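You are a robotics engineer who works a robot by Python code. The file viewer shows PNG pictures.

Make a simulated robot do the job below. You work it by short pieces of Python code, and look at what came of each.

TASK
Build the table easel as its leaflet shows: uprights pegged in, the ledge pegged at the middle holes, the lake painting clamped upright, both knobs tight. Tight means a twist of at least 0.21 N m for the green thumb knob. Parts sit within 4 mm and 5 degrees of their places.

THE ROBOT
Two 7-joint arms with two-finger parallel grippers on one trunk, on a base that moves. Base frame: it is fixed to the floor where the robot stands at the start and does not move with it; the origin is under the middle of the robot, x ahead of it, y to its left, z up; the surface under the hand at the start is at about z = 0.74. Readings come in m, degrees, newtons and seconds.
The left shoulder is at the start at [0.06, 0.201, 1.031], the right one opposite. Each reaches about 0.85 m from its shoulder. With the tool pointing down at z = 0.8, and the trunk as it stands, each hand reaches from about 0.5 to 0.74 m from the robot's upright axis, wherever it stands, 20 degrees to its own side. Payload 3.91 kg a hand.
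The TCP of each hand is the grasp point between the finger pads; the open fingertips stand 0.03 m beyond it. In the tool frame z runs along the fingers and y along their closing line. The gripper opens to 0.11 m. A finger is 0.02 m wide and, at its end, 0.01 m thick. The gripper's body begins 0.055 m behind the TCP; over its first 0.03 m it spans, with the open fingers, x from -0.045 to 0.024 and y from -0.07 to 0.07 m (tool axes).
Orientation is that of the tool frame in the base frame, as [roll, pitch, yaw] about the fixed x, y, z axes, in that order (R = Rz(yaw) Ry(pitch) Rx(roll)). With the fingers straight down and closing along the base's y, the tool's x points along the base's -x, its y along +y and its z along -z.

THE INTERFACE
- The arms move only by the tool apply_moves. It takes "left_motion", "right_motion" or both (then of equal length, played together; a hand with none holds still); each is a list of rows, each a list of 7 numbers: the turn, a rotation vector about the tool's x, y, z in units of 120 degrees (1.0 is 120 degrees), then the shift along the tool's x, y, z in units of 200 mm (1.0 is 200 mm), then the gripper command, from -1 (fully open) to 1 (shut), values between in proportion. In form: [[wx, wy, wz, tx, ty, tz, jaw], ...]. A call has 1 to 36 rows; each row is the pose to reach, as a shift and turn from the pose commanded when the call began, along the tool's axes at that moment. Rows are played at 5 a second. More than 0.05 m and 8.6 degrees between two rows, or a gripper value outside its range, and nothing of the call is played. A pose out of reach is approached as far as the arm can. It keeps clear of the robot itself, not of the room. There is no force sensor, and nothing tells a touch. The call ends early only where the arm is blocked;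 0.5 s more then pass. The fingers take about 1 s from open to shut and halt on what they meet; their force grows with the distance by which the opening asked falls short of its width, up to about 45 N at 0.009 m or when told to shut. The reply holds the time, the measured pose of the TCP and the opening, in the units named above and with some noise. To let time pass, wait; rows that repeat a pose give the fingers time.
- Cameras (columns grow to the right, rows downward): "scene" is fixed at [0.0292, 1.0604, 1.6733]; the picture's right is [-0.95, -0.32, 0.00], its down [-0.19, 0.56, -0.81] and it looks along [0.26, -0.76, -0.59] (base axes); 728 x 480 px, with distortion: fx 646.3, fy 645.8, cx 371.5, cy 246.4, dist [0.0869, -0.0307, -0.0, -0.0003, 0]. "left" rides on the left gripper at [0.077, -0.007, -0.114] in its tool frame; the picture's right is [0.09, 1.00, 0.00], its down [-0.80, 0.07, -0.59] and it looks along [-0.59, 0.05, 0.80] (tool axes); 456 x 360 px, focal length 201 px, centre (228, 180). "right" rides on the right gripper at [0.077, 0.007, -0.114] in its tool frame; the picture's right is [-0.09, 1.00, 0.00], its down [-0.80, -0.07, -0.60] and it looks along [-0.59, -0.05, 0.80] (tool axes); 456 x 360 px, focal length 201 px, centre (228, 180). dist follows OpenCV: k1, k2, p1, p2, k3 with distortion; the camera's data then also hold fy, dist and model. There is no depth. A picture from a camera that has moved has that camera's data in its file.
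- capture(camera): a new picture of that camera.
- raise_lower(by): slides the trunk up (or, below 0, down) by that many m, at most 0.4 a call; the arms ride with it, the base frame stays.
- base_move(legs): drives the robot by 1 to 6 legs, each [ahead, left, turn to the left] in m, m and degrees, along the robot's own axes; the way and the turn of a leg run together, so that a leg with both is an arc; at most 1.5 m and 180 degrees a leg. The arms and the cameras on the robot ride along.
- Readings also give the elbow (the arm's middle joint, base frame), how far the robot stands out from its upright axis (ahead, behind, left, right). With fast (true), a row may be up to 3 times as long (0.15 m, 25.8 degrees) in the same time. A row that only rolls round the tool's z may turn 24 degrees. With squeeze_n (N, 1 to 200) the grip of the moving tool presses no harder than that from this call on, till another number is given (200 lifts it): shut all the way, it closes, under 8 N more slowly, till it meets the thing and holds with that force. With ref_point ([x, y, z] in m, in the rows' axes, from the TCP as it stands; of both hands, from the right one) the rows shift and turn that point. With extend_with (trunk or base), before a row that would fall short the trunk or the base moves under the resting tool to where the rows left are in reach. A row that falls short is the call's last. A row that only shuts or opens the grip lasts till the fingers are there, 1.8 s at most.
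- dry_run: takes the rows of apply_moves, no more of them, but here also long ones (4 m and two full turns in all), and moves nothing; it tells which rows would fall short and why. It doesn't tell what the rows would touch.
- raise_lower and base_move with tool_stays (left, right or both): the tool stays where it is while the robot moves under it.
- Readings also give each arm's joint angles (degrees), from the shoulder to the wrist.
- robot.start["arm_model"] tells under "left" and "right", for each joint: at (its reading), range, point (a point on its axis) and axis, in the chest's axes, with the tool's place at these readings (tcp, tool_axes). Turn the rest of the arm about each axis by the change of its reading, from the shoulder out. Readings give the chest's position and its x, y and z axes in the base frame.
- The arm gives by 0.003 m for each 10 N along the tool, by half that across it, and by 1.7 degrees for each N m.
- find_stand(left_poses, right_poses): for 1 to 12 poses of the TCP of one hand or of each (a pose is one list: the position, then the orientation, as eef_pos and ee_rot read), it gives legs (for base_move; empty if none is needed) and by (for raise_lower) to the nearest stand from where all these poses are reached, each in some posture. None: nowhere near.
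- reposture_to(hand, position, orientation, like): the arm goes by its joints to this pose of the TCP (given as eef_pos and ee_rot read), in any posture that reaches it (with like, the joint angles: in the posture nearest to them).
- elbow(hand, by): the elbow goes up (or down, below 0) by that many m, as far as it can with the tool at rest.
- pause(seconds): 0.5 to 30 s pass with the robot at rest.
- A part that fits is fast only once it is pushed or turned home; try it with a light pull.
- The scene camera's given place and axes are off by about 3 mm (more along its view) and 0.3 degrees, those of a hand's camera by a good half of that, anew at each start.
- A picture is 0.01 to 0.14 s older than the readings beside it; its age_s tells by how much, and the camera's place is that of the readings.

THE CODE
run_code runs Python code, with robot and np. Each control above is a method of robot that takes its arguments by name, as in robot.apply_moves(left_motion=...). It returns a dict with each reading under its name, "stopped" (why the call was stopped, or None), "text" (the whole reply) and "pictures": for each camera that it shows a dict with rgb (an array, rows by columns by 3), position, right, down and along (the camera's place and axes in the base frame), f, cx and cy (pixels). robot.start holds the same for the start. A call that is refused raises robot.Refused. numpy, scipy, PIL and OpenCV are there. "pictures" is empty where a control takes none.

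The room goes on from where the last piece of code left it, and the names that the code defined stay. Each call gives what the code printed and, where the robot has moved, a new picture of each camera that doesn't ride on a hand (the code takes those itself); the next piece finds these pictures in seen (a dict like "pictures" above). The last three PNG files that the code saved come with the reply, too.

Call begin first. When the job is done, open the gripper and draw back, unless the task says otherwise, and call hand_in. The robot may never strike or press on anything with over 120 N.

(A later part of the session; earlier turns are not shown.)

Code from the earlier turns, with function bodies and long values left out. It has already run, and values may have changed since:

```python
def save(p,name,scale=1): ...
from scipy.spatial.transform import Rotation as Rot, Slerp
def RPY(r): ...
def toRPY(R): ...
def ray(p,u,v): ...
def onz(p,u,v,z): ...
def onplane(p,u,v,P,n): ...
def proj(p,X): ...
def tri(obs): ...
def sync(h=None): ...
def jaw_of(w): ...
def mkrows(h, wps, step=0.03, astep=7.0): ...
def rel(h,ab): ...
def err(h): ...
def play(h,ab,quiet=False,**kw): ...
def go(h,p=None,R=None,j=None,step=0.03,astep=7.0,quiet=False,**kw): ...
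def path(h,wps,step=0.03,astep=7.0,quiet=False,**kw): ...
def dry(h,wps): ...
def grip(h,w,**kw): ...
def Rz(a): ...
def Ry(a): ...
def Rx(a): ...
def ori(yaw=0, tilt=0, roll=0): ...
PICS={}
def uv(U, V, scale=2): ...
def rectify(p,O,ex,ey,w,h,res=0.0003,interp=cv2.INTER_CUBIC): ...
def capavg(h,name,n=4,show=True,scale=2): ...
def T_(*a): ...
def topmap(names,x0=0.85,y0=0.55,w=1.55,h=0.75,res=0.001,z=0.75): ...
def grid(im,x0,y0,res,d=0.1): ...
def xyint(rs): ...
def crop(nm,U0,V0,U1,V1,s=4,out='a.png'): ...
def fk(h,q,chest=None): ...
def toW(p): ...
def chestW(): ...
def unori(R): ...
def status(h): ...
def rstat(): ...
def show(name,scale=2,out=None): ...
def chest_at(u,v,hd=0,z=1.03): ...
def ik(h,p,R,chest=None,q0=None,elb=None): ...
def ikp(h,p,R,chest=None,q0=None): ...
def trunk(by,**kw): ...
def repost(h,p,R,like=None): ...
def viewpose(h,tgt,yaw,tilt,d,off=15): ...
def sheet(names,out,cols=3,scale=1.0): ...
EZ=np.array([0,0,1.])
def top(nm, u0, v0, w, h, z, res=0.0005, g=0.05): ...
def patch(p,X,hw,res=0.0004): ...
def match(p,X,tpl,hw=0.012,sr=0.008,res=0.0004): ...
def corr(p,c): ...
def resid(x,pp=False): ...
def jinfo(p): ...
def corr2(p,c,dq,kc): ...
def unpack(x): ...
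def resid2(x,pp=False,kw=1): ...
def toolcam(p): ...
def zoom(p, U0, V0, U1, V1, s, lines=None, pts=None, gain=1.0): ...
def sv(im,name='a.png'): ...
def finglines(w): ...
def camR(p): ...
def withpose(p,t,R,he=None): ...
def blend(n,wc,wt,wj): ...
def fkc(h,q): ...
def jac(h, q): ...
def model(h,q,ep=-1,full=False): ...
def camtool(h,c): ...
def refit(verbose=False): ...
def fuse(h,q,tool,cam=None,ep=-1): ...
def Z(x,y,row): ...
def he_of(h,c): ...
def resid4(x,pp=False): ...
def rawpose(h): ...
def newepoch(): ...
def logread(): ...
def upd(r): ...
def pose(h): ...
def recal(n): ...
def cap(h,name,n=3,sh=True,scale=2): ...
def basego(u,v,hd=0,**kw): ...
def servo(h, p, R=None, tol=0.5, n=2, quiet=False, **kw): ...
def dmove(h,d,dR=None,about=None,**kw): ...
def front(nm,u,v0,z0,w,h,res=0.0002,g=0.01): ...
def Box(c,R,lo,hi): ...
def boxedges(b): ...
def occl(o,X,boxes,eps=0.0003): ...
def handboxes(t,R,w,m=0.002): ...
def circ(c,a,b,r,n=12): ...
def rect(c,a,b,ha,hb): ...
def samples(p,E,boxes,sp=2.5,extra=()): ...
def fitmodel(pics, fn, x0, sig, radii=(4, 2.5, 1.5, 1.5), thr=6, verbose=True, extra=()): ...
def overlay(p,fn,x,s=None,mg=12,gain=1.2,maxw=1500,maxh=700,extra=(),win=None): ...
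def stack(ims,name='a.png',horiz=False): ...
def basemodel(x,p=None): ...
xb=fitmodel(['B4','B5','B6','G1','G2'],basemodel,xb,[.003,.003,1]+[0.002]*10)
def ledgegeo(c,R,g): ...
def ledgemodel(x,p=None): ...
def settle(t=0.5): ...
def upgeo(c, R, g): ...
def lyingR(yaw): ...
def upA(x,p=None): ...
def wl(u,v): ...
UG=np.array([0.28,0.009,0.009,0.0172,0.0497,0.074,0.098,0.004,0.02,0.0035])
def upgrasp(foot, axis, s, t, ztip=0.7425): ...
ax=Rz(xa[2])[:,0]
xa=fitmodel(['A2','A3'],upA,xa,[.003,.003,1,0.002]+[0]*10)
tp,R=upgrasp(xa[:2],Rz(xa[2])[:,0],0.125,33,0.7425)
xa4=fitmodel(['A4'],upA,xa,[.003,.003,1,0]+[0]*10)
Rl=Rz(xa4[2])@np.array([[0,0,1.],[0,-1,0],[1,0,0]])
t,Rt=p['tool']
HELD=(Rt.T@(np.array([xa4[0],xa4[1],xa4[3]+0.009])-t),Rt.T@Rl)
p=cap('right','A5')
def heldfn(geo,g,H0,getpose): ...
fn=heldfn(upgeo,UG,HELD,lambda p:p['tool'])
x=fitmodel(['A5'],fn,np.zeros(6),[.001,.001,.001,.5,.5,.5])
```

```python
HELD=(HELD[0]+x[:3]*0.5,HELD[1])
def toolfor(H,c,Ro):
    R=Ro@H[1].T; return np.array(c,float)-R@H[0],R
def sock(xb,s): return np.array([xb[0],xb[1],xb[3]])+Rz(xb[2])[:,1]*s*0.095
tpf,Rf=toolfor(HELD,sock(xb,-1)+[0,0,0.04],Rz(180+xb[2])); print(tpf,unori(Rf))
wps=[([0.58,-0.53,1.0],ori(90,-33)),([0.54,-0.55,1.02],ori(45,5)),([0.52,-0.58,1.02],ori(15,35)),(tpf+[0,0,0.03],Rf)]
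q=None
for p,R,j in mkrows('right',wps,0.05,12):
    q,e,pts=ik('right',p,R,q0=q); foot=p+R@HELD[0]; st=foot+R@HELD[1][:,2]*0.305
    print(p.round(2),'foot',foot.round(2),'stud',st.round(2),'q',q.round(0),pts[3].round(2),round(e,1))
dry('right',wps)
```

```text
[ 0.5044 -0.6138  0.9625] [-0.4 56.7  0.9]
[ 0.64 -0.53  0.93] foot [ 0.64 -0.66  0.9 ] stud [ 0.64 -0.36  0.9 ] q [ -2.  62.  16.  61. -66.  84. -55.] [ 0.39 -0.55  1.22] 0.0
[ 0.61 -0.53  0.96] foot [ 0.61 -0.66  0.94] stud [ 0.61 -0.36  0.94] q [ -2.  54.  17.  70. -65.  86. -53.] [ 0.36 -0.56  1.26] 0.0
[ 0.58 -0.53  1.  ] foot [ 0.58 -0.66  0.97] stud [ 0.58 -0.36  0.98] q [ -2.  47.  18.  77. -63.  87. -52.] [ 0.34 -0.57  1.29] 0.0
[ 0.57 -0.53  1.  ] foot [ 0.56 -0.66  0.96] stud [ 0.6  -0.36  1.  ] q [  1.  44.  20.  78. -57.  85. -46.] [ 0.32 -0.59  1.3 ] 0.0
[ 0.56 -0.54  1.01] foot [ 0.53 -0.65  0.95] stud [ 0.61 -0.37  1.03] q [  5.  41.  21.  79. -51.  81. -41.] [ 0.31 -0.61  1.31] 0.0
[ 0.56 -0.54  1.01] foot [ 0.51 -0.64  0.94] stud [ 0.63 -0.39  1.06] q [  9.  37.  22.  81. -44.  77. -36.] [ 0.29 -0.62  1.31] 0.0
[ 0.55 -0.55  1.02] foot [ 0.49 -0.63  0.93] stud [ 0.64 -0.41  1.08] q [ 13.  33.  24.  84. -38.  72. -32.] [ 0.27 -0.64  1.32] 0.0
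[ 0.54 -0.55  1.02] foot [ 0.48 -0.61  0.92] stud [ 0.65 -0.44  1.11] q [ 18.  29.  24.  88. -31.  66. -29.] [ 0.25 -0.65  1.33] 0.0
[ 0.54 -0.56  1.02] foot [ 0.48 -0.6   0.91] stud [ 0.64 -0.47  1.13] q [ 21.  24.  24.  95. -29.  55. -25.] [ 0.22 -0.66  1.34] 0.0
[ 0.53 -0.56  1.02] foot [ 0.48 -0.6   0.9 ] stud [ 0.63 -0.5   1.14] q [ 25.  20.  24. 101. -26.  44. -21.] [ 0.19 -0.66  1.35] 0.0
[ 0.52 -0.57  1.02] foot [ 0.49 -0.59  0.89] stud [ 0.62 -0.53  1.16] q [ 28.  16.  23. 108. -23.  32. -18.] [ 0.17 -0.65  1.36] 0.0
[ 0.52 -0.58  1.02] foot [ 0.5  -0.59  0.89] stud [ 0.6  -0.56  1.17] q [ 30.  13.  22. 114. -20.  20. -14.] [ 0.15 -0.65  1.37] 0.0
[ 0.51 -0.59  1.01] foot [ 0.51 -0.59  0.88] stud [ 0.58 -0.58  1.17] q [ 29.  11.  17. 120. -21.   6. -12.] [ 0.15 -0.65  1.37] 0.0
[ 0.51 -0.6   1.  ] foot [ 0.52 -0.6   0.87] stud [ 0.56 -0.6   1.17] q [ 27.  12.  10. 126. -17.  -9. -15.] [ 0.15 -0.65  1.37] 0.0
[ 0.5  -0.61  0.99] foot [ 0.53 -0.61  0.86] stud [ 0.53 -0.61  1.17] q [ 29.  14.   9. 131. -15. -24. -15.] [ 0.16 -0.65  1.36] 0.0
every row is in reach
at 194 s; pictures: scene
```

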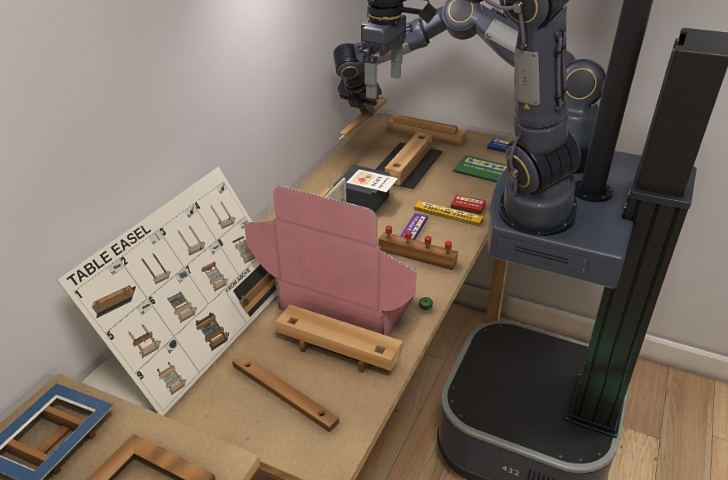

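```python
path('right',wps,step=0.025,astep=6)
servo('right',tpf-[0,0,0.02],Rf)
rstat()
ikp('left',[0.545,-0.47,0.875],ori(-90,48))
path('left',[([0.50,-0.25,1.05],ori(-60,15)),([0.545,-0.40,0.97],ori(-90,45))])
cap('right','I1'); cap('left','I2')
```

```text
right W [ 0.5042 -0.6147  0.9926] z [ 0.835  0.008 -0.55 ] y [-0.005  1.     0.007] w 0.0169 err [-0.1 -0.9  0.1] [-0.1  0.1 -0.1] q [20.5, 13.8, -0.4, 131.1, -18.2, -24.5, -11.0] elb [ 0.163 -0.644  1.368]
right W [ 0.506  -0.6137  0.9424] z [ 0.834  0.008 -0.552] y [-0.004  1.     0.008] w 0.0169 err [0.1 0.2 0.9] [ 0.   0.2 -0.3] q [20.2, 24.0, -4.3, 131.2, -19.4, -35.1, -11.8] elb [ 0.216 -0.653  1.344]
robot W [ 0.0293 -0.3011] 0.1 chest z 1.0691 [-0.514, 0.076] [0.508, 0.287, 0.356, 0.422]
left err 0.0 q [  1.  76.  40.  77. -24.  28. -61.] elbow [ 0.415 -0.065  1.142] wrist [ 0.545 -0.318  1.012]
left W [ 0.5464 -0.3974  0.9676] z [-0.002 -0.708 -0.706] y [ 1.    -0.005  0.003] w 0.1101 err [ 1.4  2.6 -2.4] [-0.1 -0.2 -0.3] q [-4.1, 53.6, 23.4, 84.3, 8.7, 37.0, -79.8] elb [ 0.357 -0.051  1.266]
at 206 s; pictures: scene, I1.png, I2.png
```

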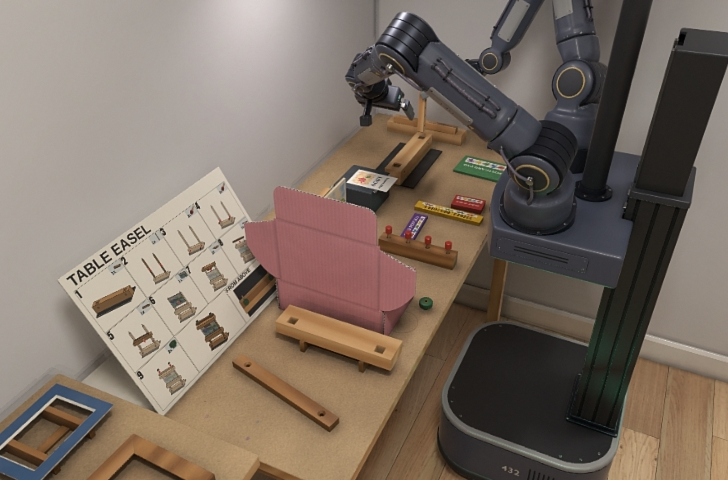

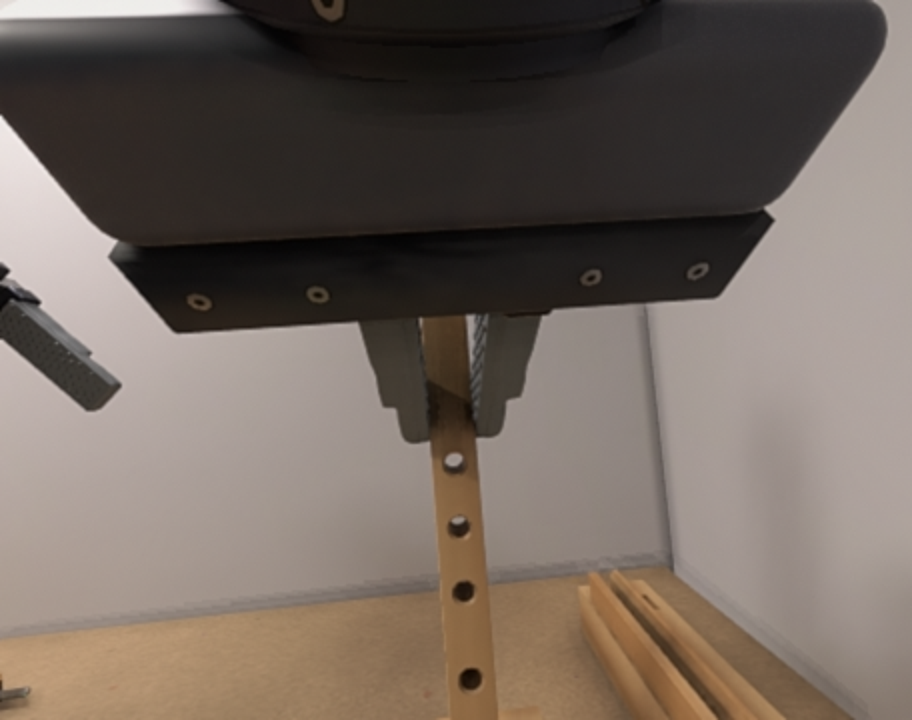

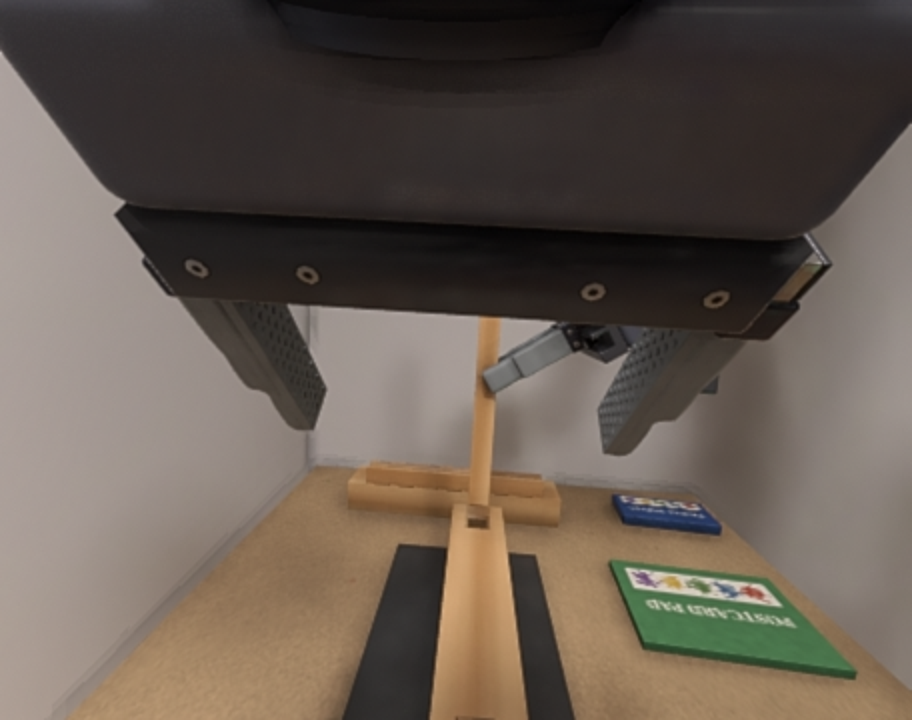

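```python
go('left',[0.54,-0.49,0.89],ori(-90,48))
def poseH(p): return p['hp']
def look2(hold,nm,both=True):
    other='left' if hold=='right' else 'right'
    a=cap(hold,nm+'o',sh=False); a['hp']=pose(hold)
    if not both: return a
    b=cap(other,nm+'x',sh=False); b['hp']=a['hp']; b['occ']=handboxes(*a['hp'],a['w'])
    return a,b
a,b=look2('right','I3')
fn=heldfn(upgeo,UG,HELD,poseH)
xbx=fitmodel([b],basemodel,xb,[.002,.002,0.5,0.001]+[0]*9,extra=fn(np.zeros(6),b)[1]); print(xbx[:4],xb[:4])
x=fitmodel([a,b],fn,np.zeros(6),[.001,.001,.001,.5,.5,.5]); print(x)
def objpose(H,x,tp): return tp[0]+tp[1]@(H[0]+x[:3]),tp[1]@Rot.from_rotvec(np.radians(x[3:6])).as_matrix()@H[1]
c,Ro=objpose(HELD,x,a['hp']); print('foot-socket',(c-sock(xbx,-1))*1000,np.degrees(Rot.from_matrix(Ro@Rz(180+xbx[2]).T).as_rotvec()))
both=lambda y,p:(fn(x,p)[0]+basemodel(xbx)[0],fn(x,p)[1]+basemodel(xbx)[1])
stack([overlay(b,both,None,win=(180,155,300,300),s=7),overlay(a,both,None,win=(190,215,280,360),s=7)],'a.png',True)
```

```text
left W [ 0.5403 -0.4894  0.8917] z [-0.001 -0.743 -0.669] y [ 1.    -0.002  0.001] w 0.1101 err [0.3 0.6 1.7] [ 0.  -0.  -0.1] q [-9.9, 69.8, 24.6, 76.9, 8.3, 26.6, -80.2] elb [ 0.398 -0.114  1.196]
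fit n/med [(111, 0.2)]
[ 0.5291 -0.517   0.5647  0.792 ] [ 0.5286 -0.5183  0.5413  0.7922]
fit n/med [(61, 0.25), (72, 0.13)]
[-0.      0.0003  0.0009 -0.1147  0.0958  0.1308]
foot-socket [ 0.7307 -0.7802 19.9632] [ 0.1295  0.3131 -0.0605]
at 208 s; pictures: scene, a.png
```

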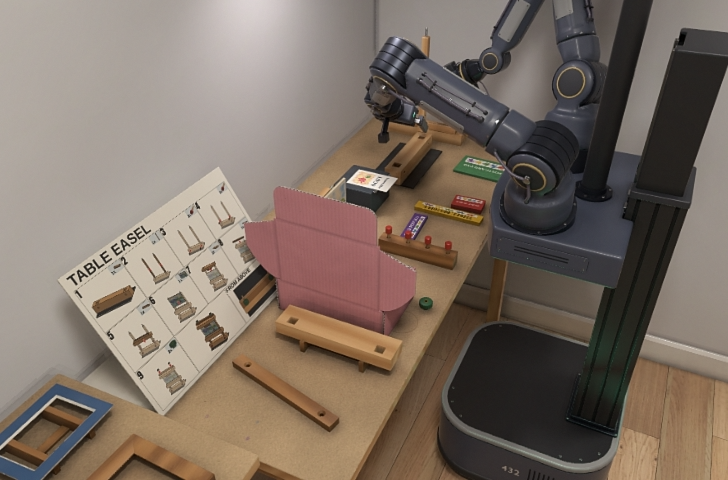

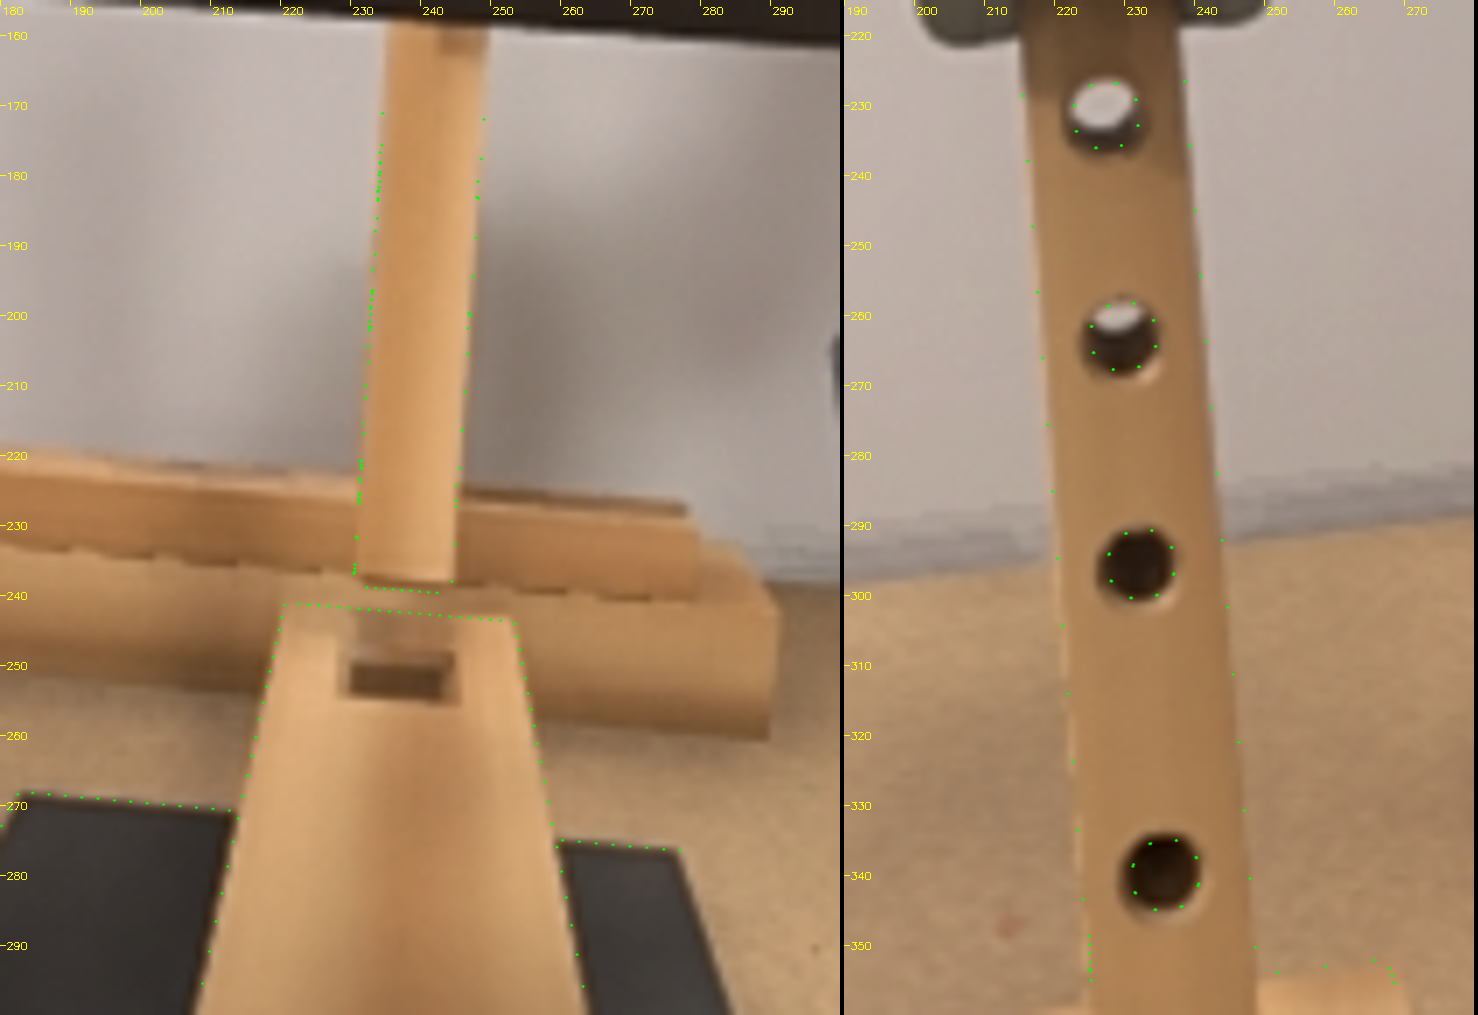

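```python
HELD=(HELD[0]+x[:3],Rot.from_rotvec(np.radians(x[3:6])).as_matrix()@HELD[1])
def upcheck(s,nm,hold='right',win=(180,155,300,300)):
    global xbx
    a,b=look2(hold,nm); fn=heldfn(upgeo,UG,HELD,poseH); bb=basemodel(xb)[1]
    xbx=fitmodel([b],basemodel,xb,[.002,.002,0.5,0.001]+[0]*9,extra=fn(np.zeros(6),b)[1],verbose=False)
    x=fitmodel([a,b],fn,np.zeros(6),[.001,.001,.001,.5,.5,.5],extra=bb,verbose=False)
    c,Ro=objpose(HELD,x,a['hp']); print('base',xbx[:4],'slip',x.round(4)); print('foot-socket',((c-sock(xbx,s))*1000).round(1),np.degrees(Rot.from_matrix(Ro@Rz(180+xbx[2]).T).as_rotvec()).round(2))
    both=lambda y,p:(fn(x,p)[0]+basemodel(xbx)[0],fn(x,p)[1]+basemodel(xbx)[1])
    stack([overlay(b,both,None,win=win,s=6),overlay(a,both,None,win=(170,215,300,360),s=6)],'a.png',True)
dmove('right',[-0.0007,0.0007,-0.016],step=0.004)
upcheck(-1,'I4')
```

```text
right W [ 0.5042 -0.6124  0.9253] z [ 0.834  0.009 -0.552] y [-0.007  1.     0.007] w 0.0169 err [-1.   0.8 -0.2] [-0.   0.1 -0.2] q [20.8, 27.5, -4.8, 131.4, -19.5, -38.9, -12.7] elb [ 0.234 -0.661  1.332]
base [ 0.5285 -0.5179  0.5187  0.7921] slip [ 0.      0.0002 -0.0002 -0.2282 -0.0483 -0.0053]
foot-socket [-0.3  1.   2.4] [0.21 0.34 0.2 ]
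at 210 s; pictures: scene, a.png
```

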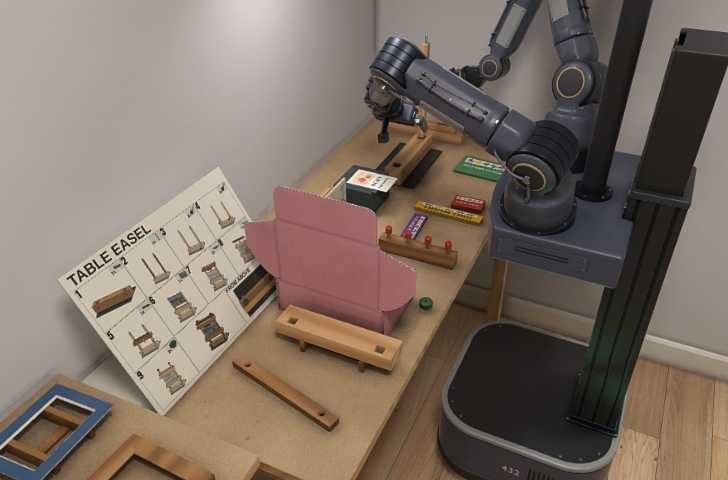

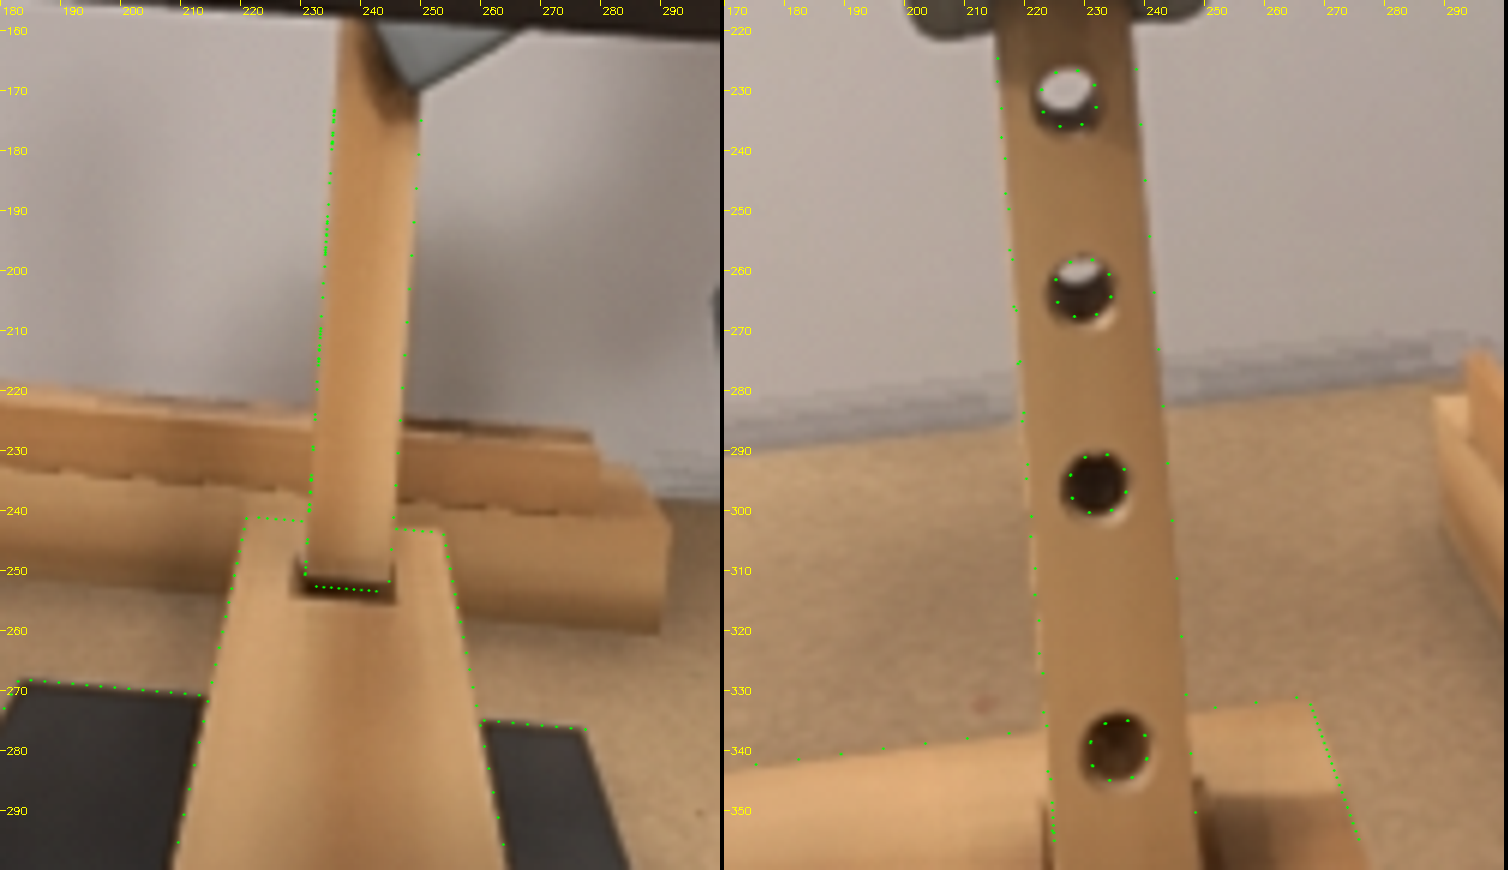

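```python
dmove('right',[0.0002,-0.0008,-0.012],step=0.002)
upcheck(-1,'I5')
if abs(err('right')[0][2])<2.5:
    dmove('right',[0,0,-0.018],step=0.003)
    upcheck(-1,'I6')
```

```text
right W [ 0.5052 -0.6131  0.9145] z [ 0.831  0.008 -0.556] y [-0.005  1.     0.007] w 0.0169 err [-0.2  0.9  1. ] [-0.   0.4 -0.2] q [21.3, 29.7, -5.0, 130.8, -19.7, -40.3, -12.9] elb [ 0.245 -0.664  1.328]
base [ 0.5285 -0.518   0.5073  0.7922] slip [-0.      0.0004 -0.     -0.1616 -0.2186  0.1164]
foot-socket [ 0.7  0.8 -8.3] [0.29 0.38 0.05]
right W [ 0.505  -0.614   0.8943] z [ 0.832  0.008 -0.555] y [-0.005  1.     0.007] w 0.0169 err [-0.4  0.  -1.1] [-0.   0.3 -0.2] q [22.4, 33.9, -5.4, 130.1, -20.2, -44.0, -13.5] elb [ 0.264 -0.663  1.31 ]
base [ 0.5288 -0.5176  0.4869  0.7922] slip [ 0.      0.0003  0.     -0.2042 -0.2801  0.053 ]
foot-socket [  0.6  -0.4 -28.6] [0.24 0.25 0.18]
at 213 s; pictures: scene, a.png
```

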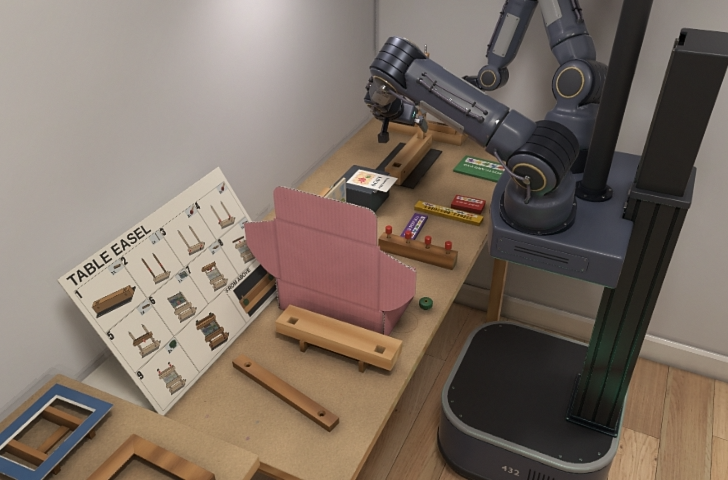

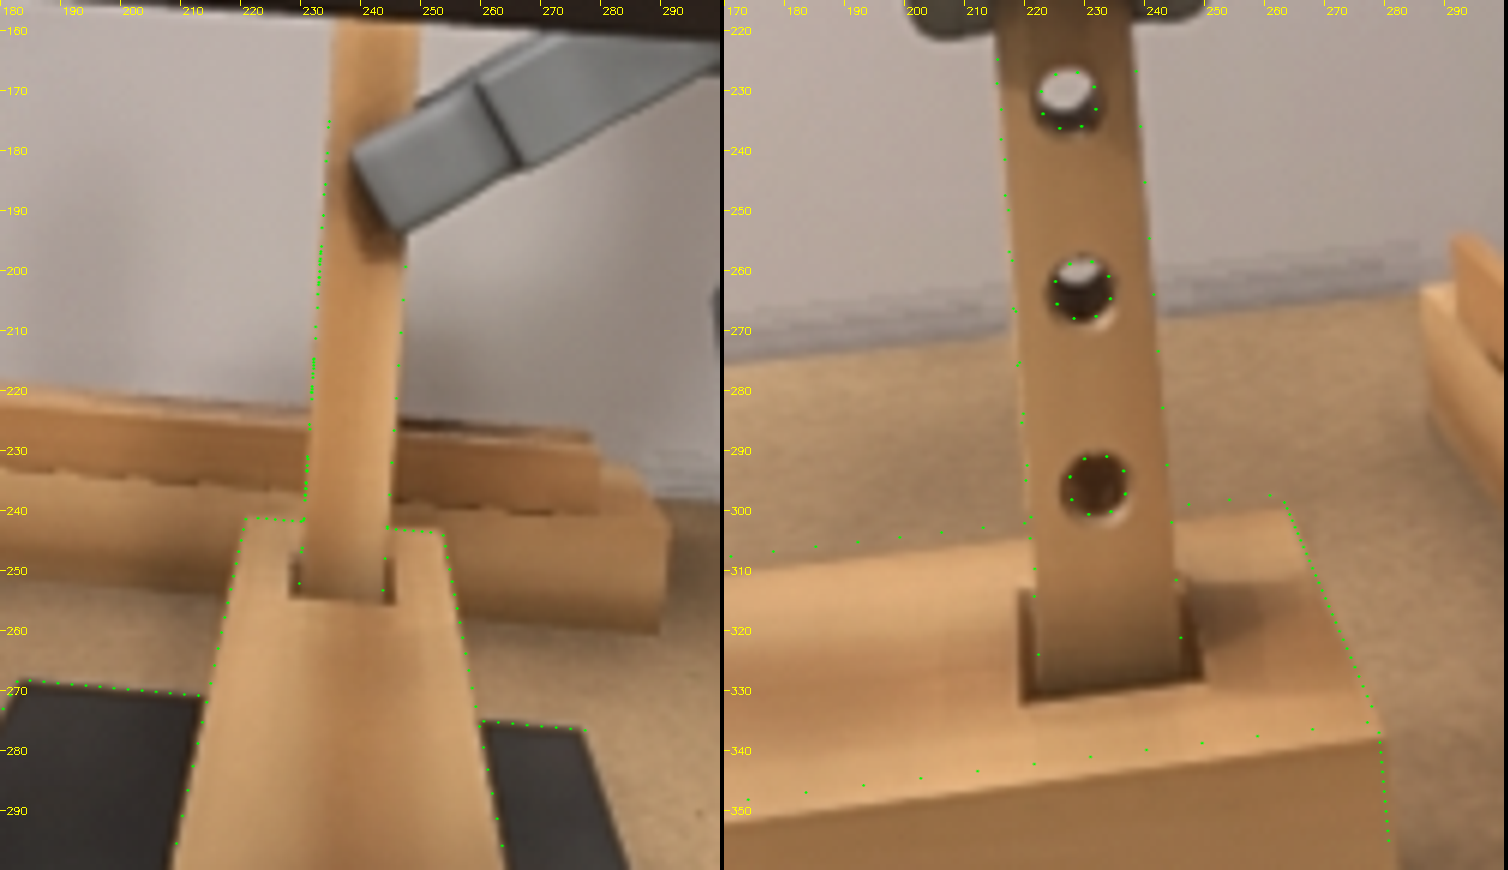

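```python
dmove('right',[0,0,-0.005],step=0.002); upcheck(-1,'I7')
dmove('right',[0,0,-0.004],step=0.002); upcheck(-1,'I8')
```

```text
right W [ 0.5049 -0.6138  0.8903] z [ 0.834  0.01  -0.552] y [-0.006  1.     0.009] w 0.0169 err [-0.4  0.2 -0.2] [ 0.1  0.1 -0.2] q [22.8, 34.9, -5.4, 130.0, -20.6, -45.1, -13.5] elb [ 0.265 -0.667  1.304]
base [ 0.5287 -0.5179  0.5027  0.7922] slip [ 0.0002  0.0003 -0.0001 -0.1354 -0.1119  0.0471]
foot-socket [  0.5   0.3 -32.7] [0.31 0.22 0.12]
right W [ 0.5051 -0.6141  0.8872] z [ 0.835  0.01  -0.551] y [-0.006  1.     0.009] w 0.0169 err [-0.3 -0.1  0.8] [ 0.1  0.  -0.2] q [23.0, 35.6, -5.4, 129.8, -20.7, -45.7, -13.6] elb [ 0.267 -0.673  1.3  ]
base [ 0.5285 -0.5181  0.4975  0.7923] slip [ 0.0003  0.0003 -0.0007 -0.1838 -0.0328  0.063 ]
foot-socket [  0.5   0.1 -35.7] [0.35 0.23 0.15]
at 214 s; pictures: scene, a.png
```

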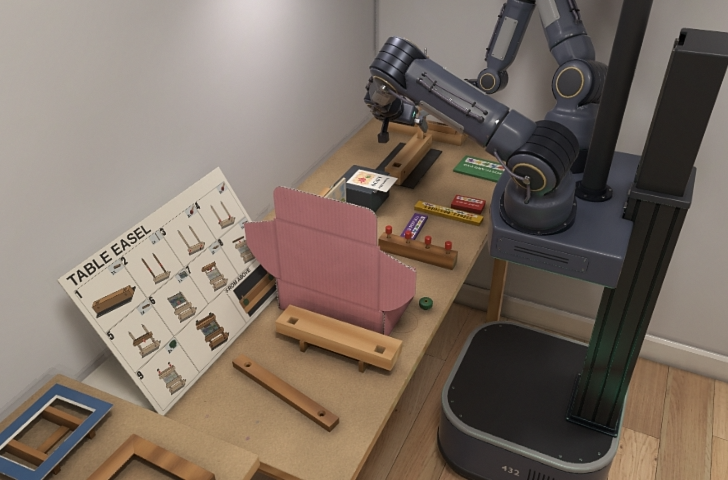

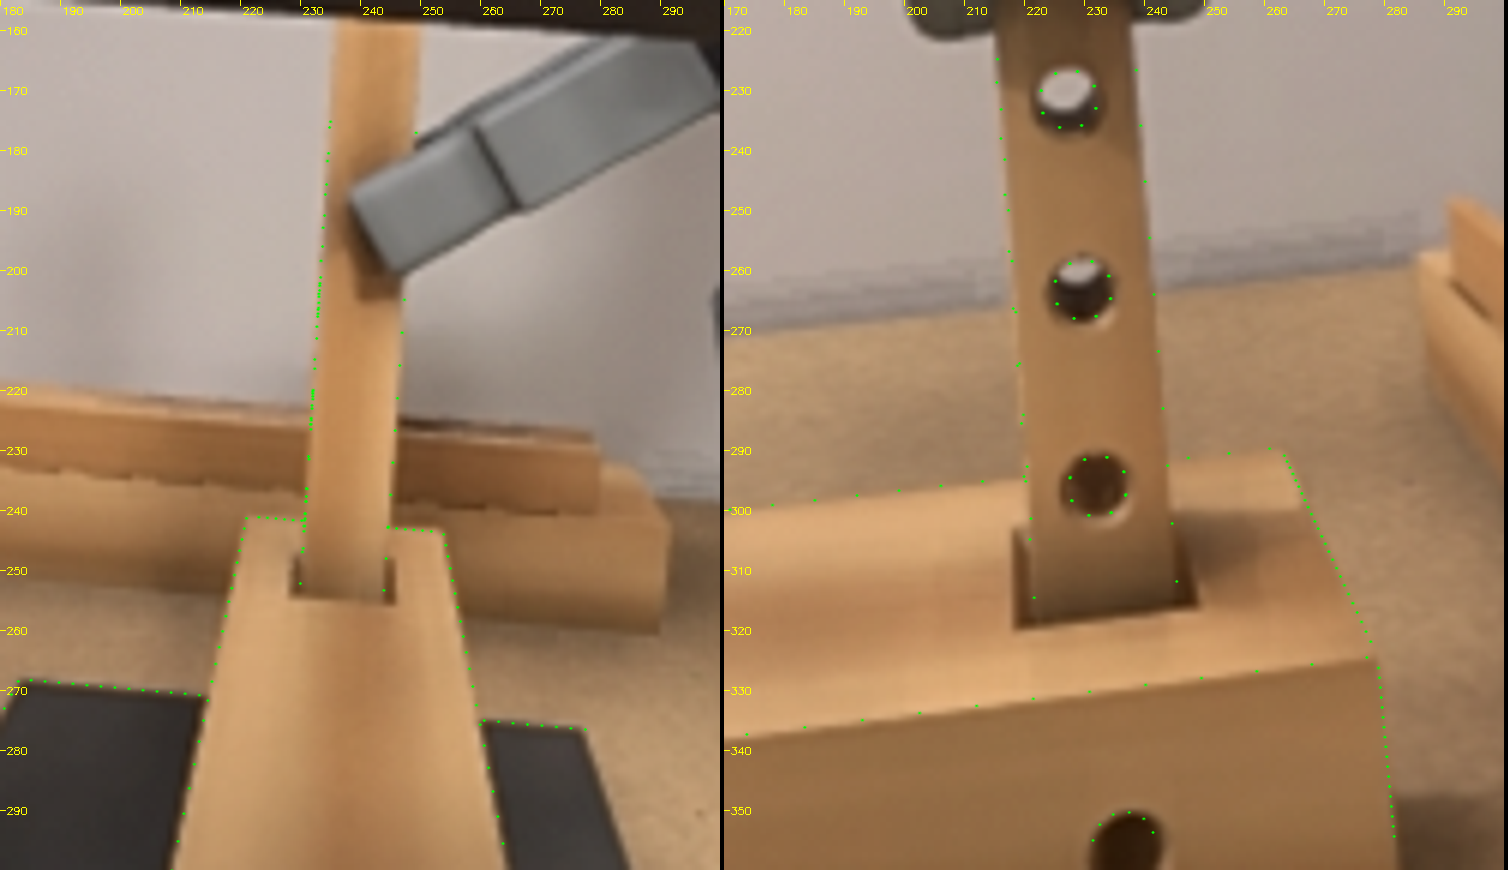

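```python
dmove('right',[0,0,-0.0025],step=0.002); upcheck(-1,'I9')
print(np.abs(PICS['I9o']['rgb'].astype(int)-PICS['I8o']['rgb'])[:80,150:300].mean(),np.abs(PICS['I7o']['rgb'].astype(int)-PICS['I8o']['rgb'])[:80,150:300].mean())
```

```text
right W [ 0.5047 -0.6136  0.8868] z [ 0.836  0.009 -0.549] y [-0.006  1.     0.007] w 0.0169 err [-0.6  0.4  2.8] [-0.  -0.1 -0.2] q [22.9, 35.8, -5.5, 129.9, -20.6, -46.1, -13.8] elb [ 0.269 -0.671  1.302]
base [ 0.5295 -0.5174  0.581   0.7923] slip [-0.      0.0002  0.0007 -0.1967 -0.0263 -0.014 ]
foot-socket [  0.4  -0.7 -36.4] [0.16 0.1  0.13]
1.7934444444444444 8.829305555555555
at 215 s; pictures: scene, a.png
```

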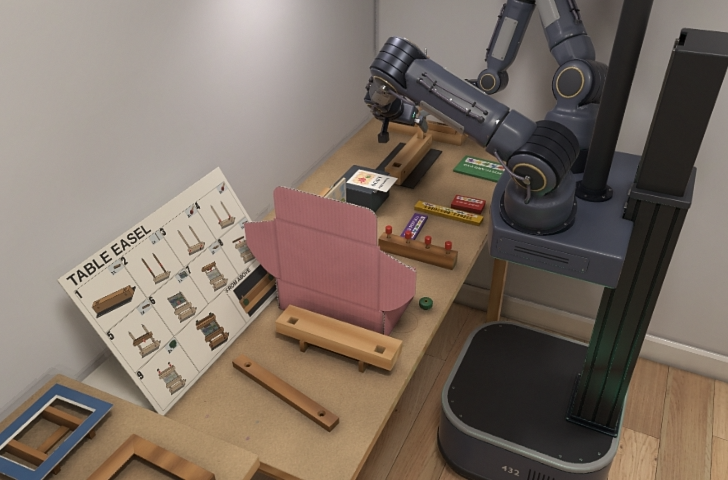

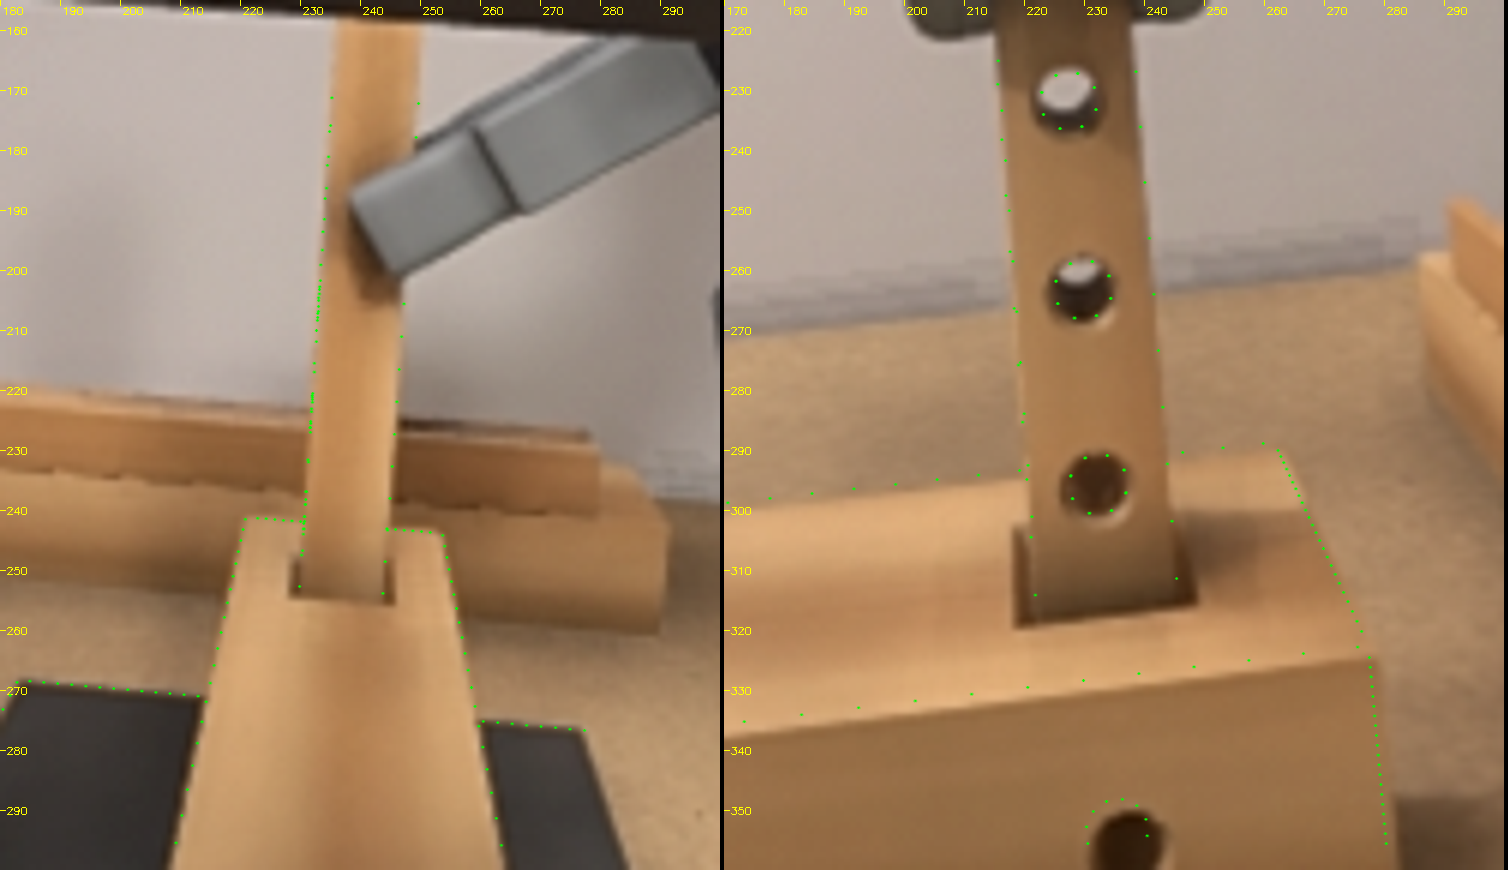

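```python
dmove('right',[0,0,0.002],quiet=True)
grip('right',0.045)
dmove('right',[-0.05,0,0.01])
cap('right','t1')
path('left',[([0.54,-0.38,1.0],ori(-90,40)),([0.45,-0.2,1.1],ori(-45,10)),([0.38,-0.08,1.2],ori(0,0))])
path('right',[([0.42,-0.58,1.0],ori(0,35)),([0.42,-0.48,1.05],ori(0,10))])
basego(0.03,-0.19,0)
go('right',[0.60,-0.25,1.0],ori(-45,0))
go('right',[0.665,-0.17,0.93],ori(-87,-10)); cap('right','U1')
```

```text
right W [ 0.5048 -0.6128  0.8873] z [ 0.836  0.008 -0.549] y [-0.005  1.     0.007] w 0.0448 err [-0.6  1.2  1.4] [ 0.  -0.1 -0.3] q [22.8, 35.7, -5.5, 130.0, -20.4, -46.1, -13.8] elb [ 0.269 -0.671  1.302]
right W [ 0.4546 -0.6131  0.8974] z [ 0.836  0.01  -0.548] y [-0.008  1.     0.007] w 0.0448 err [-0.8  0.9  1.5] [-0.  -0.1 -0.1] q [26.4, 31.3, -7.0, 138.8, -25.1, -51.0, -14.4] elb [ 0.244 -0.678  1.317]
left W [ 0.3803 -0.0791  1.2014] z [ 0.003  0.002 -1.   ] y [0.001 1.    0.002] w 0.1101 err [0.3 0.9 1.4] [ 0.1 -0.2 -0.1] q [-30.1, -1.3, -11.7, 93.8, -19.5, 93.6, 18.1] elb [0.081 0.02  1.385]
right W [ 0.4218 -0.4783  1.0511] z [ 0.173  0.001 -0.985] y [-0.001  1.     0.001] w 0.0448 err [1.8 1.7 1.1] [0. 0. 0.] q [-69.8, 15.0, -61.4, 115.1, -10.4, 51.2, 14.3] elb [ 0.12  -0.541  1.41 ]
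(new stand)
robot W [ 0.0293 -0.1893] 0.1 chest z 1.0696 [-0.514, 0.076] [0.427, 0.287, 0.393, 0.292]
right W [ 0.5989 -0.2498  1.0029] z [ 0.005 -0.001 -1.   ] y [0.706 0.709 0.003] w 0.0448 err [-1.1  0.2  2.9] [-0.1 -0.3  0.1] q [-43.1, 58.6, -48.7, 66.1, 21.2, 72.0, 48.3] elb [ 0.298 -0.268  1.304]
right W [ 0.6661 -0.1707  0.9316] z [-0.01   0.17  -0.985] y [ 0.998  0.057 -0.   ] w 0.0448 err [ 1.1 -0.7  1.6] [-0.2  0.   0.3] q [-33.2, 77.1, -48.1, 40.4, 38.1, 76.7, 92.6] elb [ 0.364 -0.252  1.204]
at 232 s; pictures: scene, t1.png, U1.png
```

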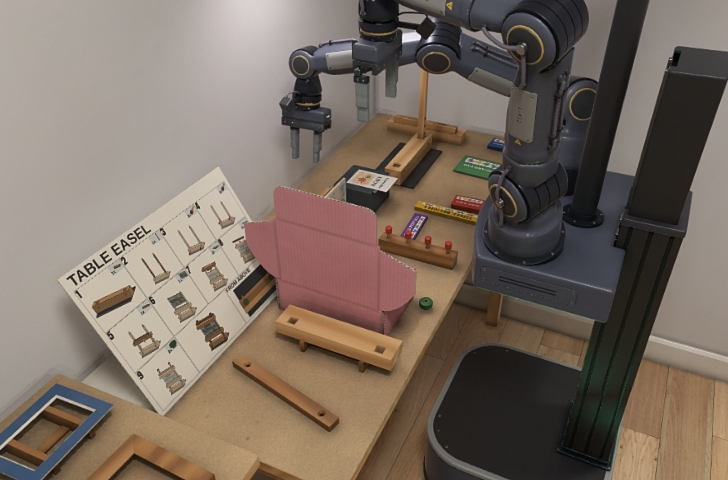

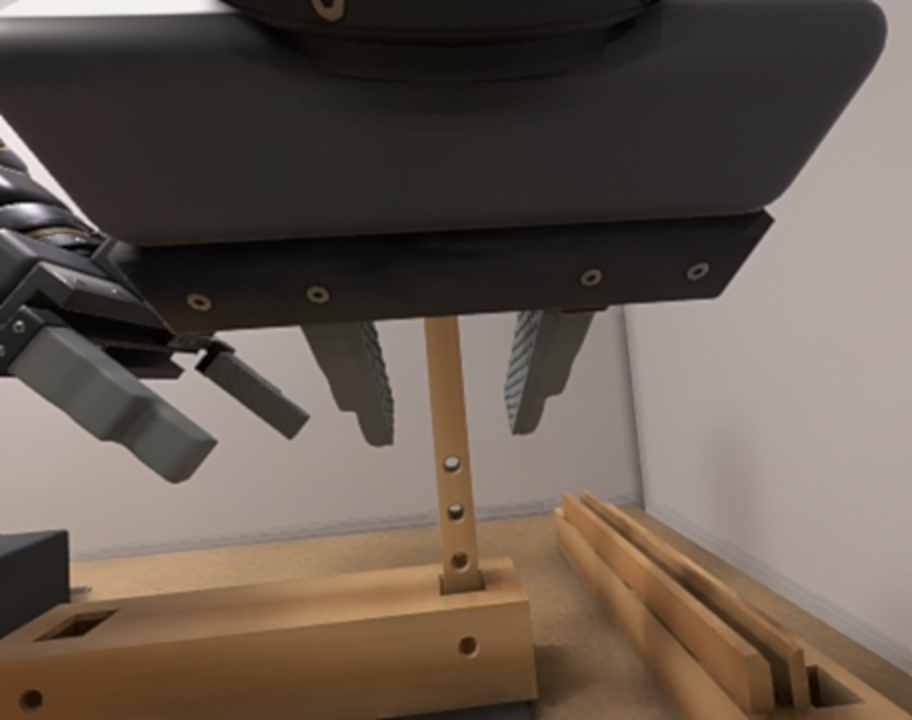

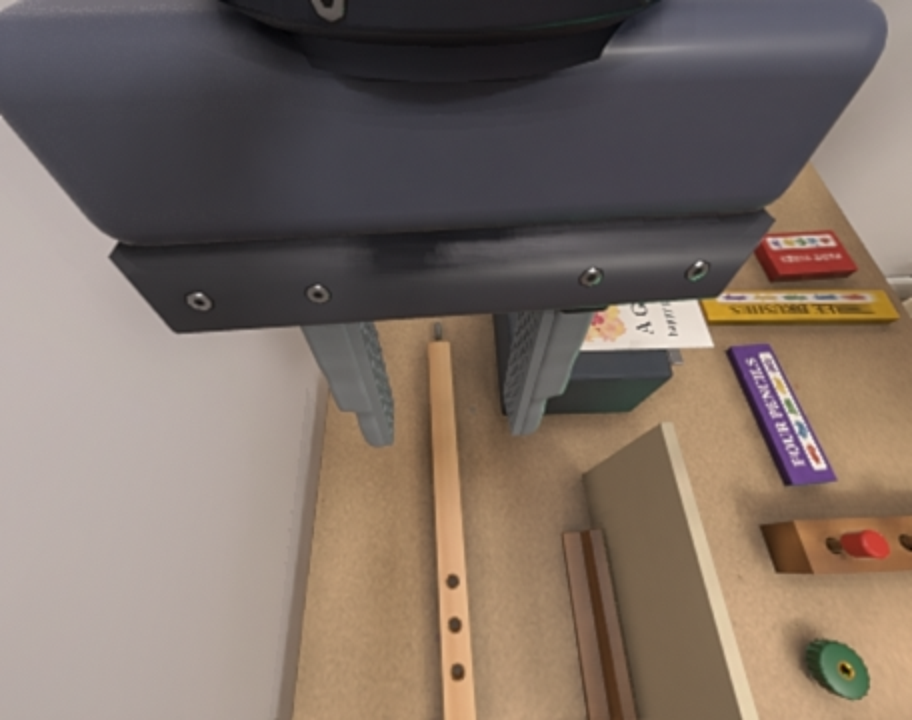

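```python
xu=np.concatenate([[0.658,-0.007,-87,0.740],UG]); xu=fitmodel(['U1'],upA,xu,[.005,.005,2,0]+[0]*10,radii=(6,4,2.5,1.5)); print(xu[:4])
tp,R=upgrasp(xu[:2],Rz(xu[2])[:,0],0.11,33); print(tp)
grip('right',0.04,quiet=True)
ikp('right',tp,R)
go('right',tp+[0,0,0.10],R,astep=5)
servo('right',tp+[0,0,0.035],R)
cap('right','U2')
xu=fitmodel(['U1','U2'],upA,xu,[.003,.003,1,0.001]+[0]*10); print(xu[:4])
stack([overlay('U1',upA,xu,maxh=700),overlay('U2',upA,xu,maxh=700)],'a.png',True)
```

```text
fit n/med [(96, 0.12)]
[  0.6622  -0.0041 -87.9084   0.74  ]
[ 0.6665 -0.122   0.7731]
right err 0.0 q [-20.  91. -31.  38.  53.  60.  78.] elbow [ 0.407 -0.281  1.106] wrist [ 0.67  -0.234  0.945]
right W [ 0.6689 -0.1237  0.8734] z [-0.016  0.545 -0.838] y [0.999 0.035 0.004] w 0.0399 err [ 2.4 -1.7  0.3] [ 0.  -0.2 -0.1] q [-25.1, 79.6, -33.7, 44.0, 51.7, 65.6, 81.6] elb [ 0.389 -0.282  1.177]
(new stand)
right W [ 0.6674 -0.1229  0.8058] z [-0.02   0.543 -0.84 ] y [0.999 0.037 0.   ] w 0.0399 err [ 1.8 -1.6 -1. ] [-0.1 -0.2  0.1] q [-22.8, 86.3, -33.6, 41.6, 54.3, 62.1, 78.5] elb [ 0.4   -0.276  1.132]
fit n/med [(98, 0.32), (104, 0.55)]
[  0.6633  -0.0053 -88.1848   0.7351]
at 236 s; pictures: scene, U2.png, a.png
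```

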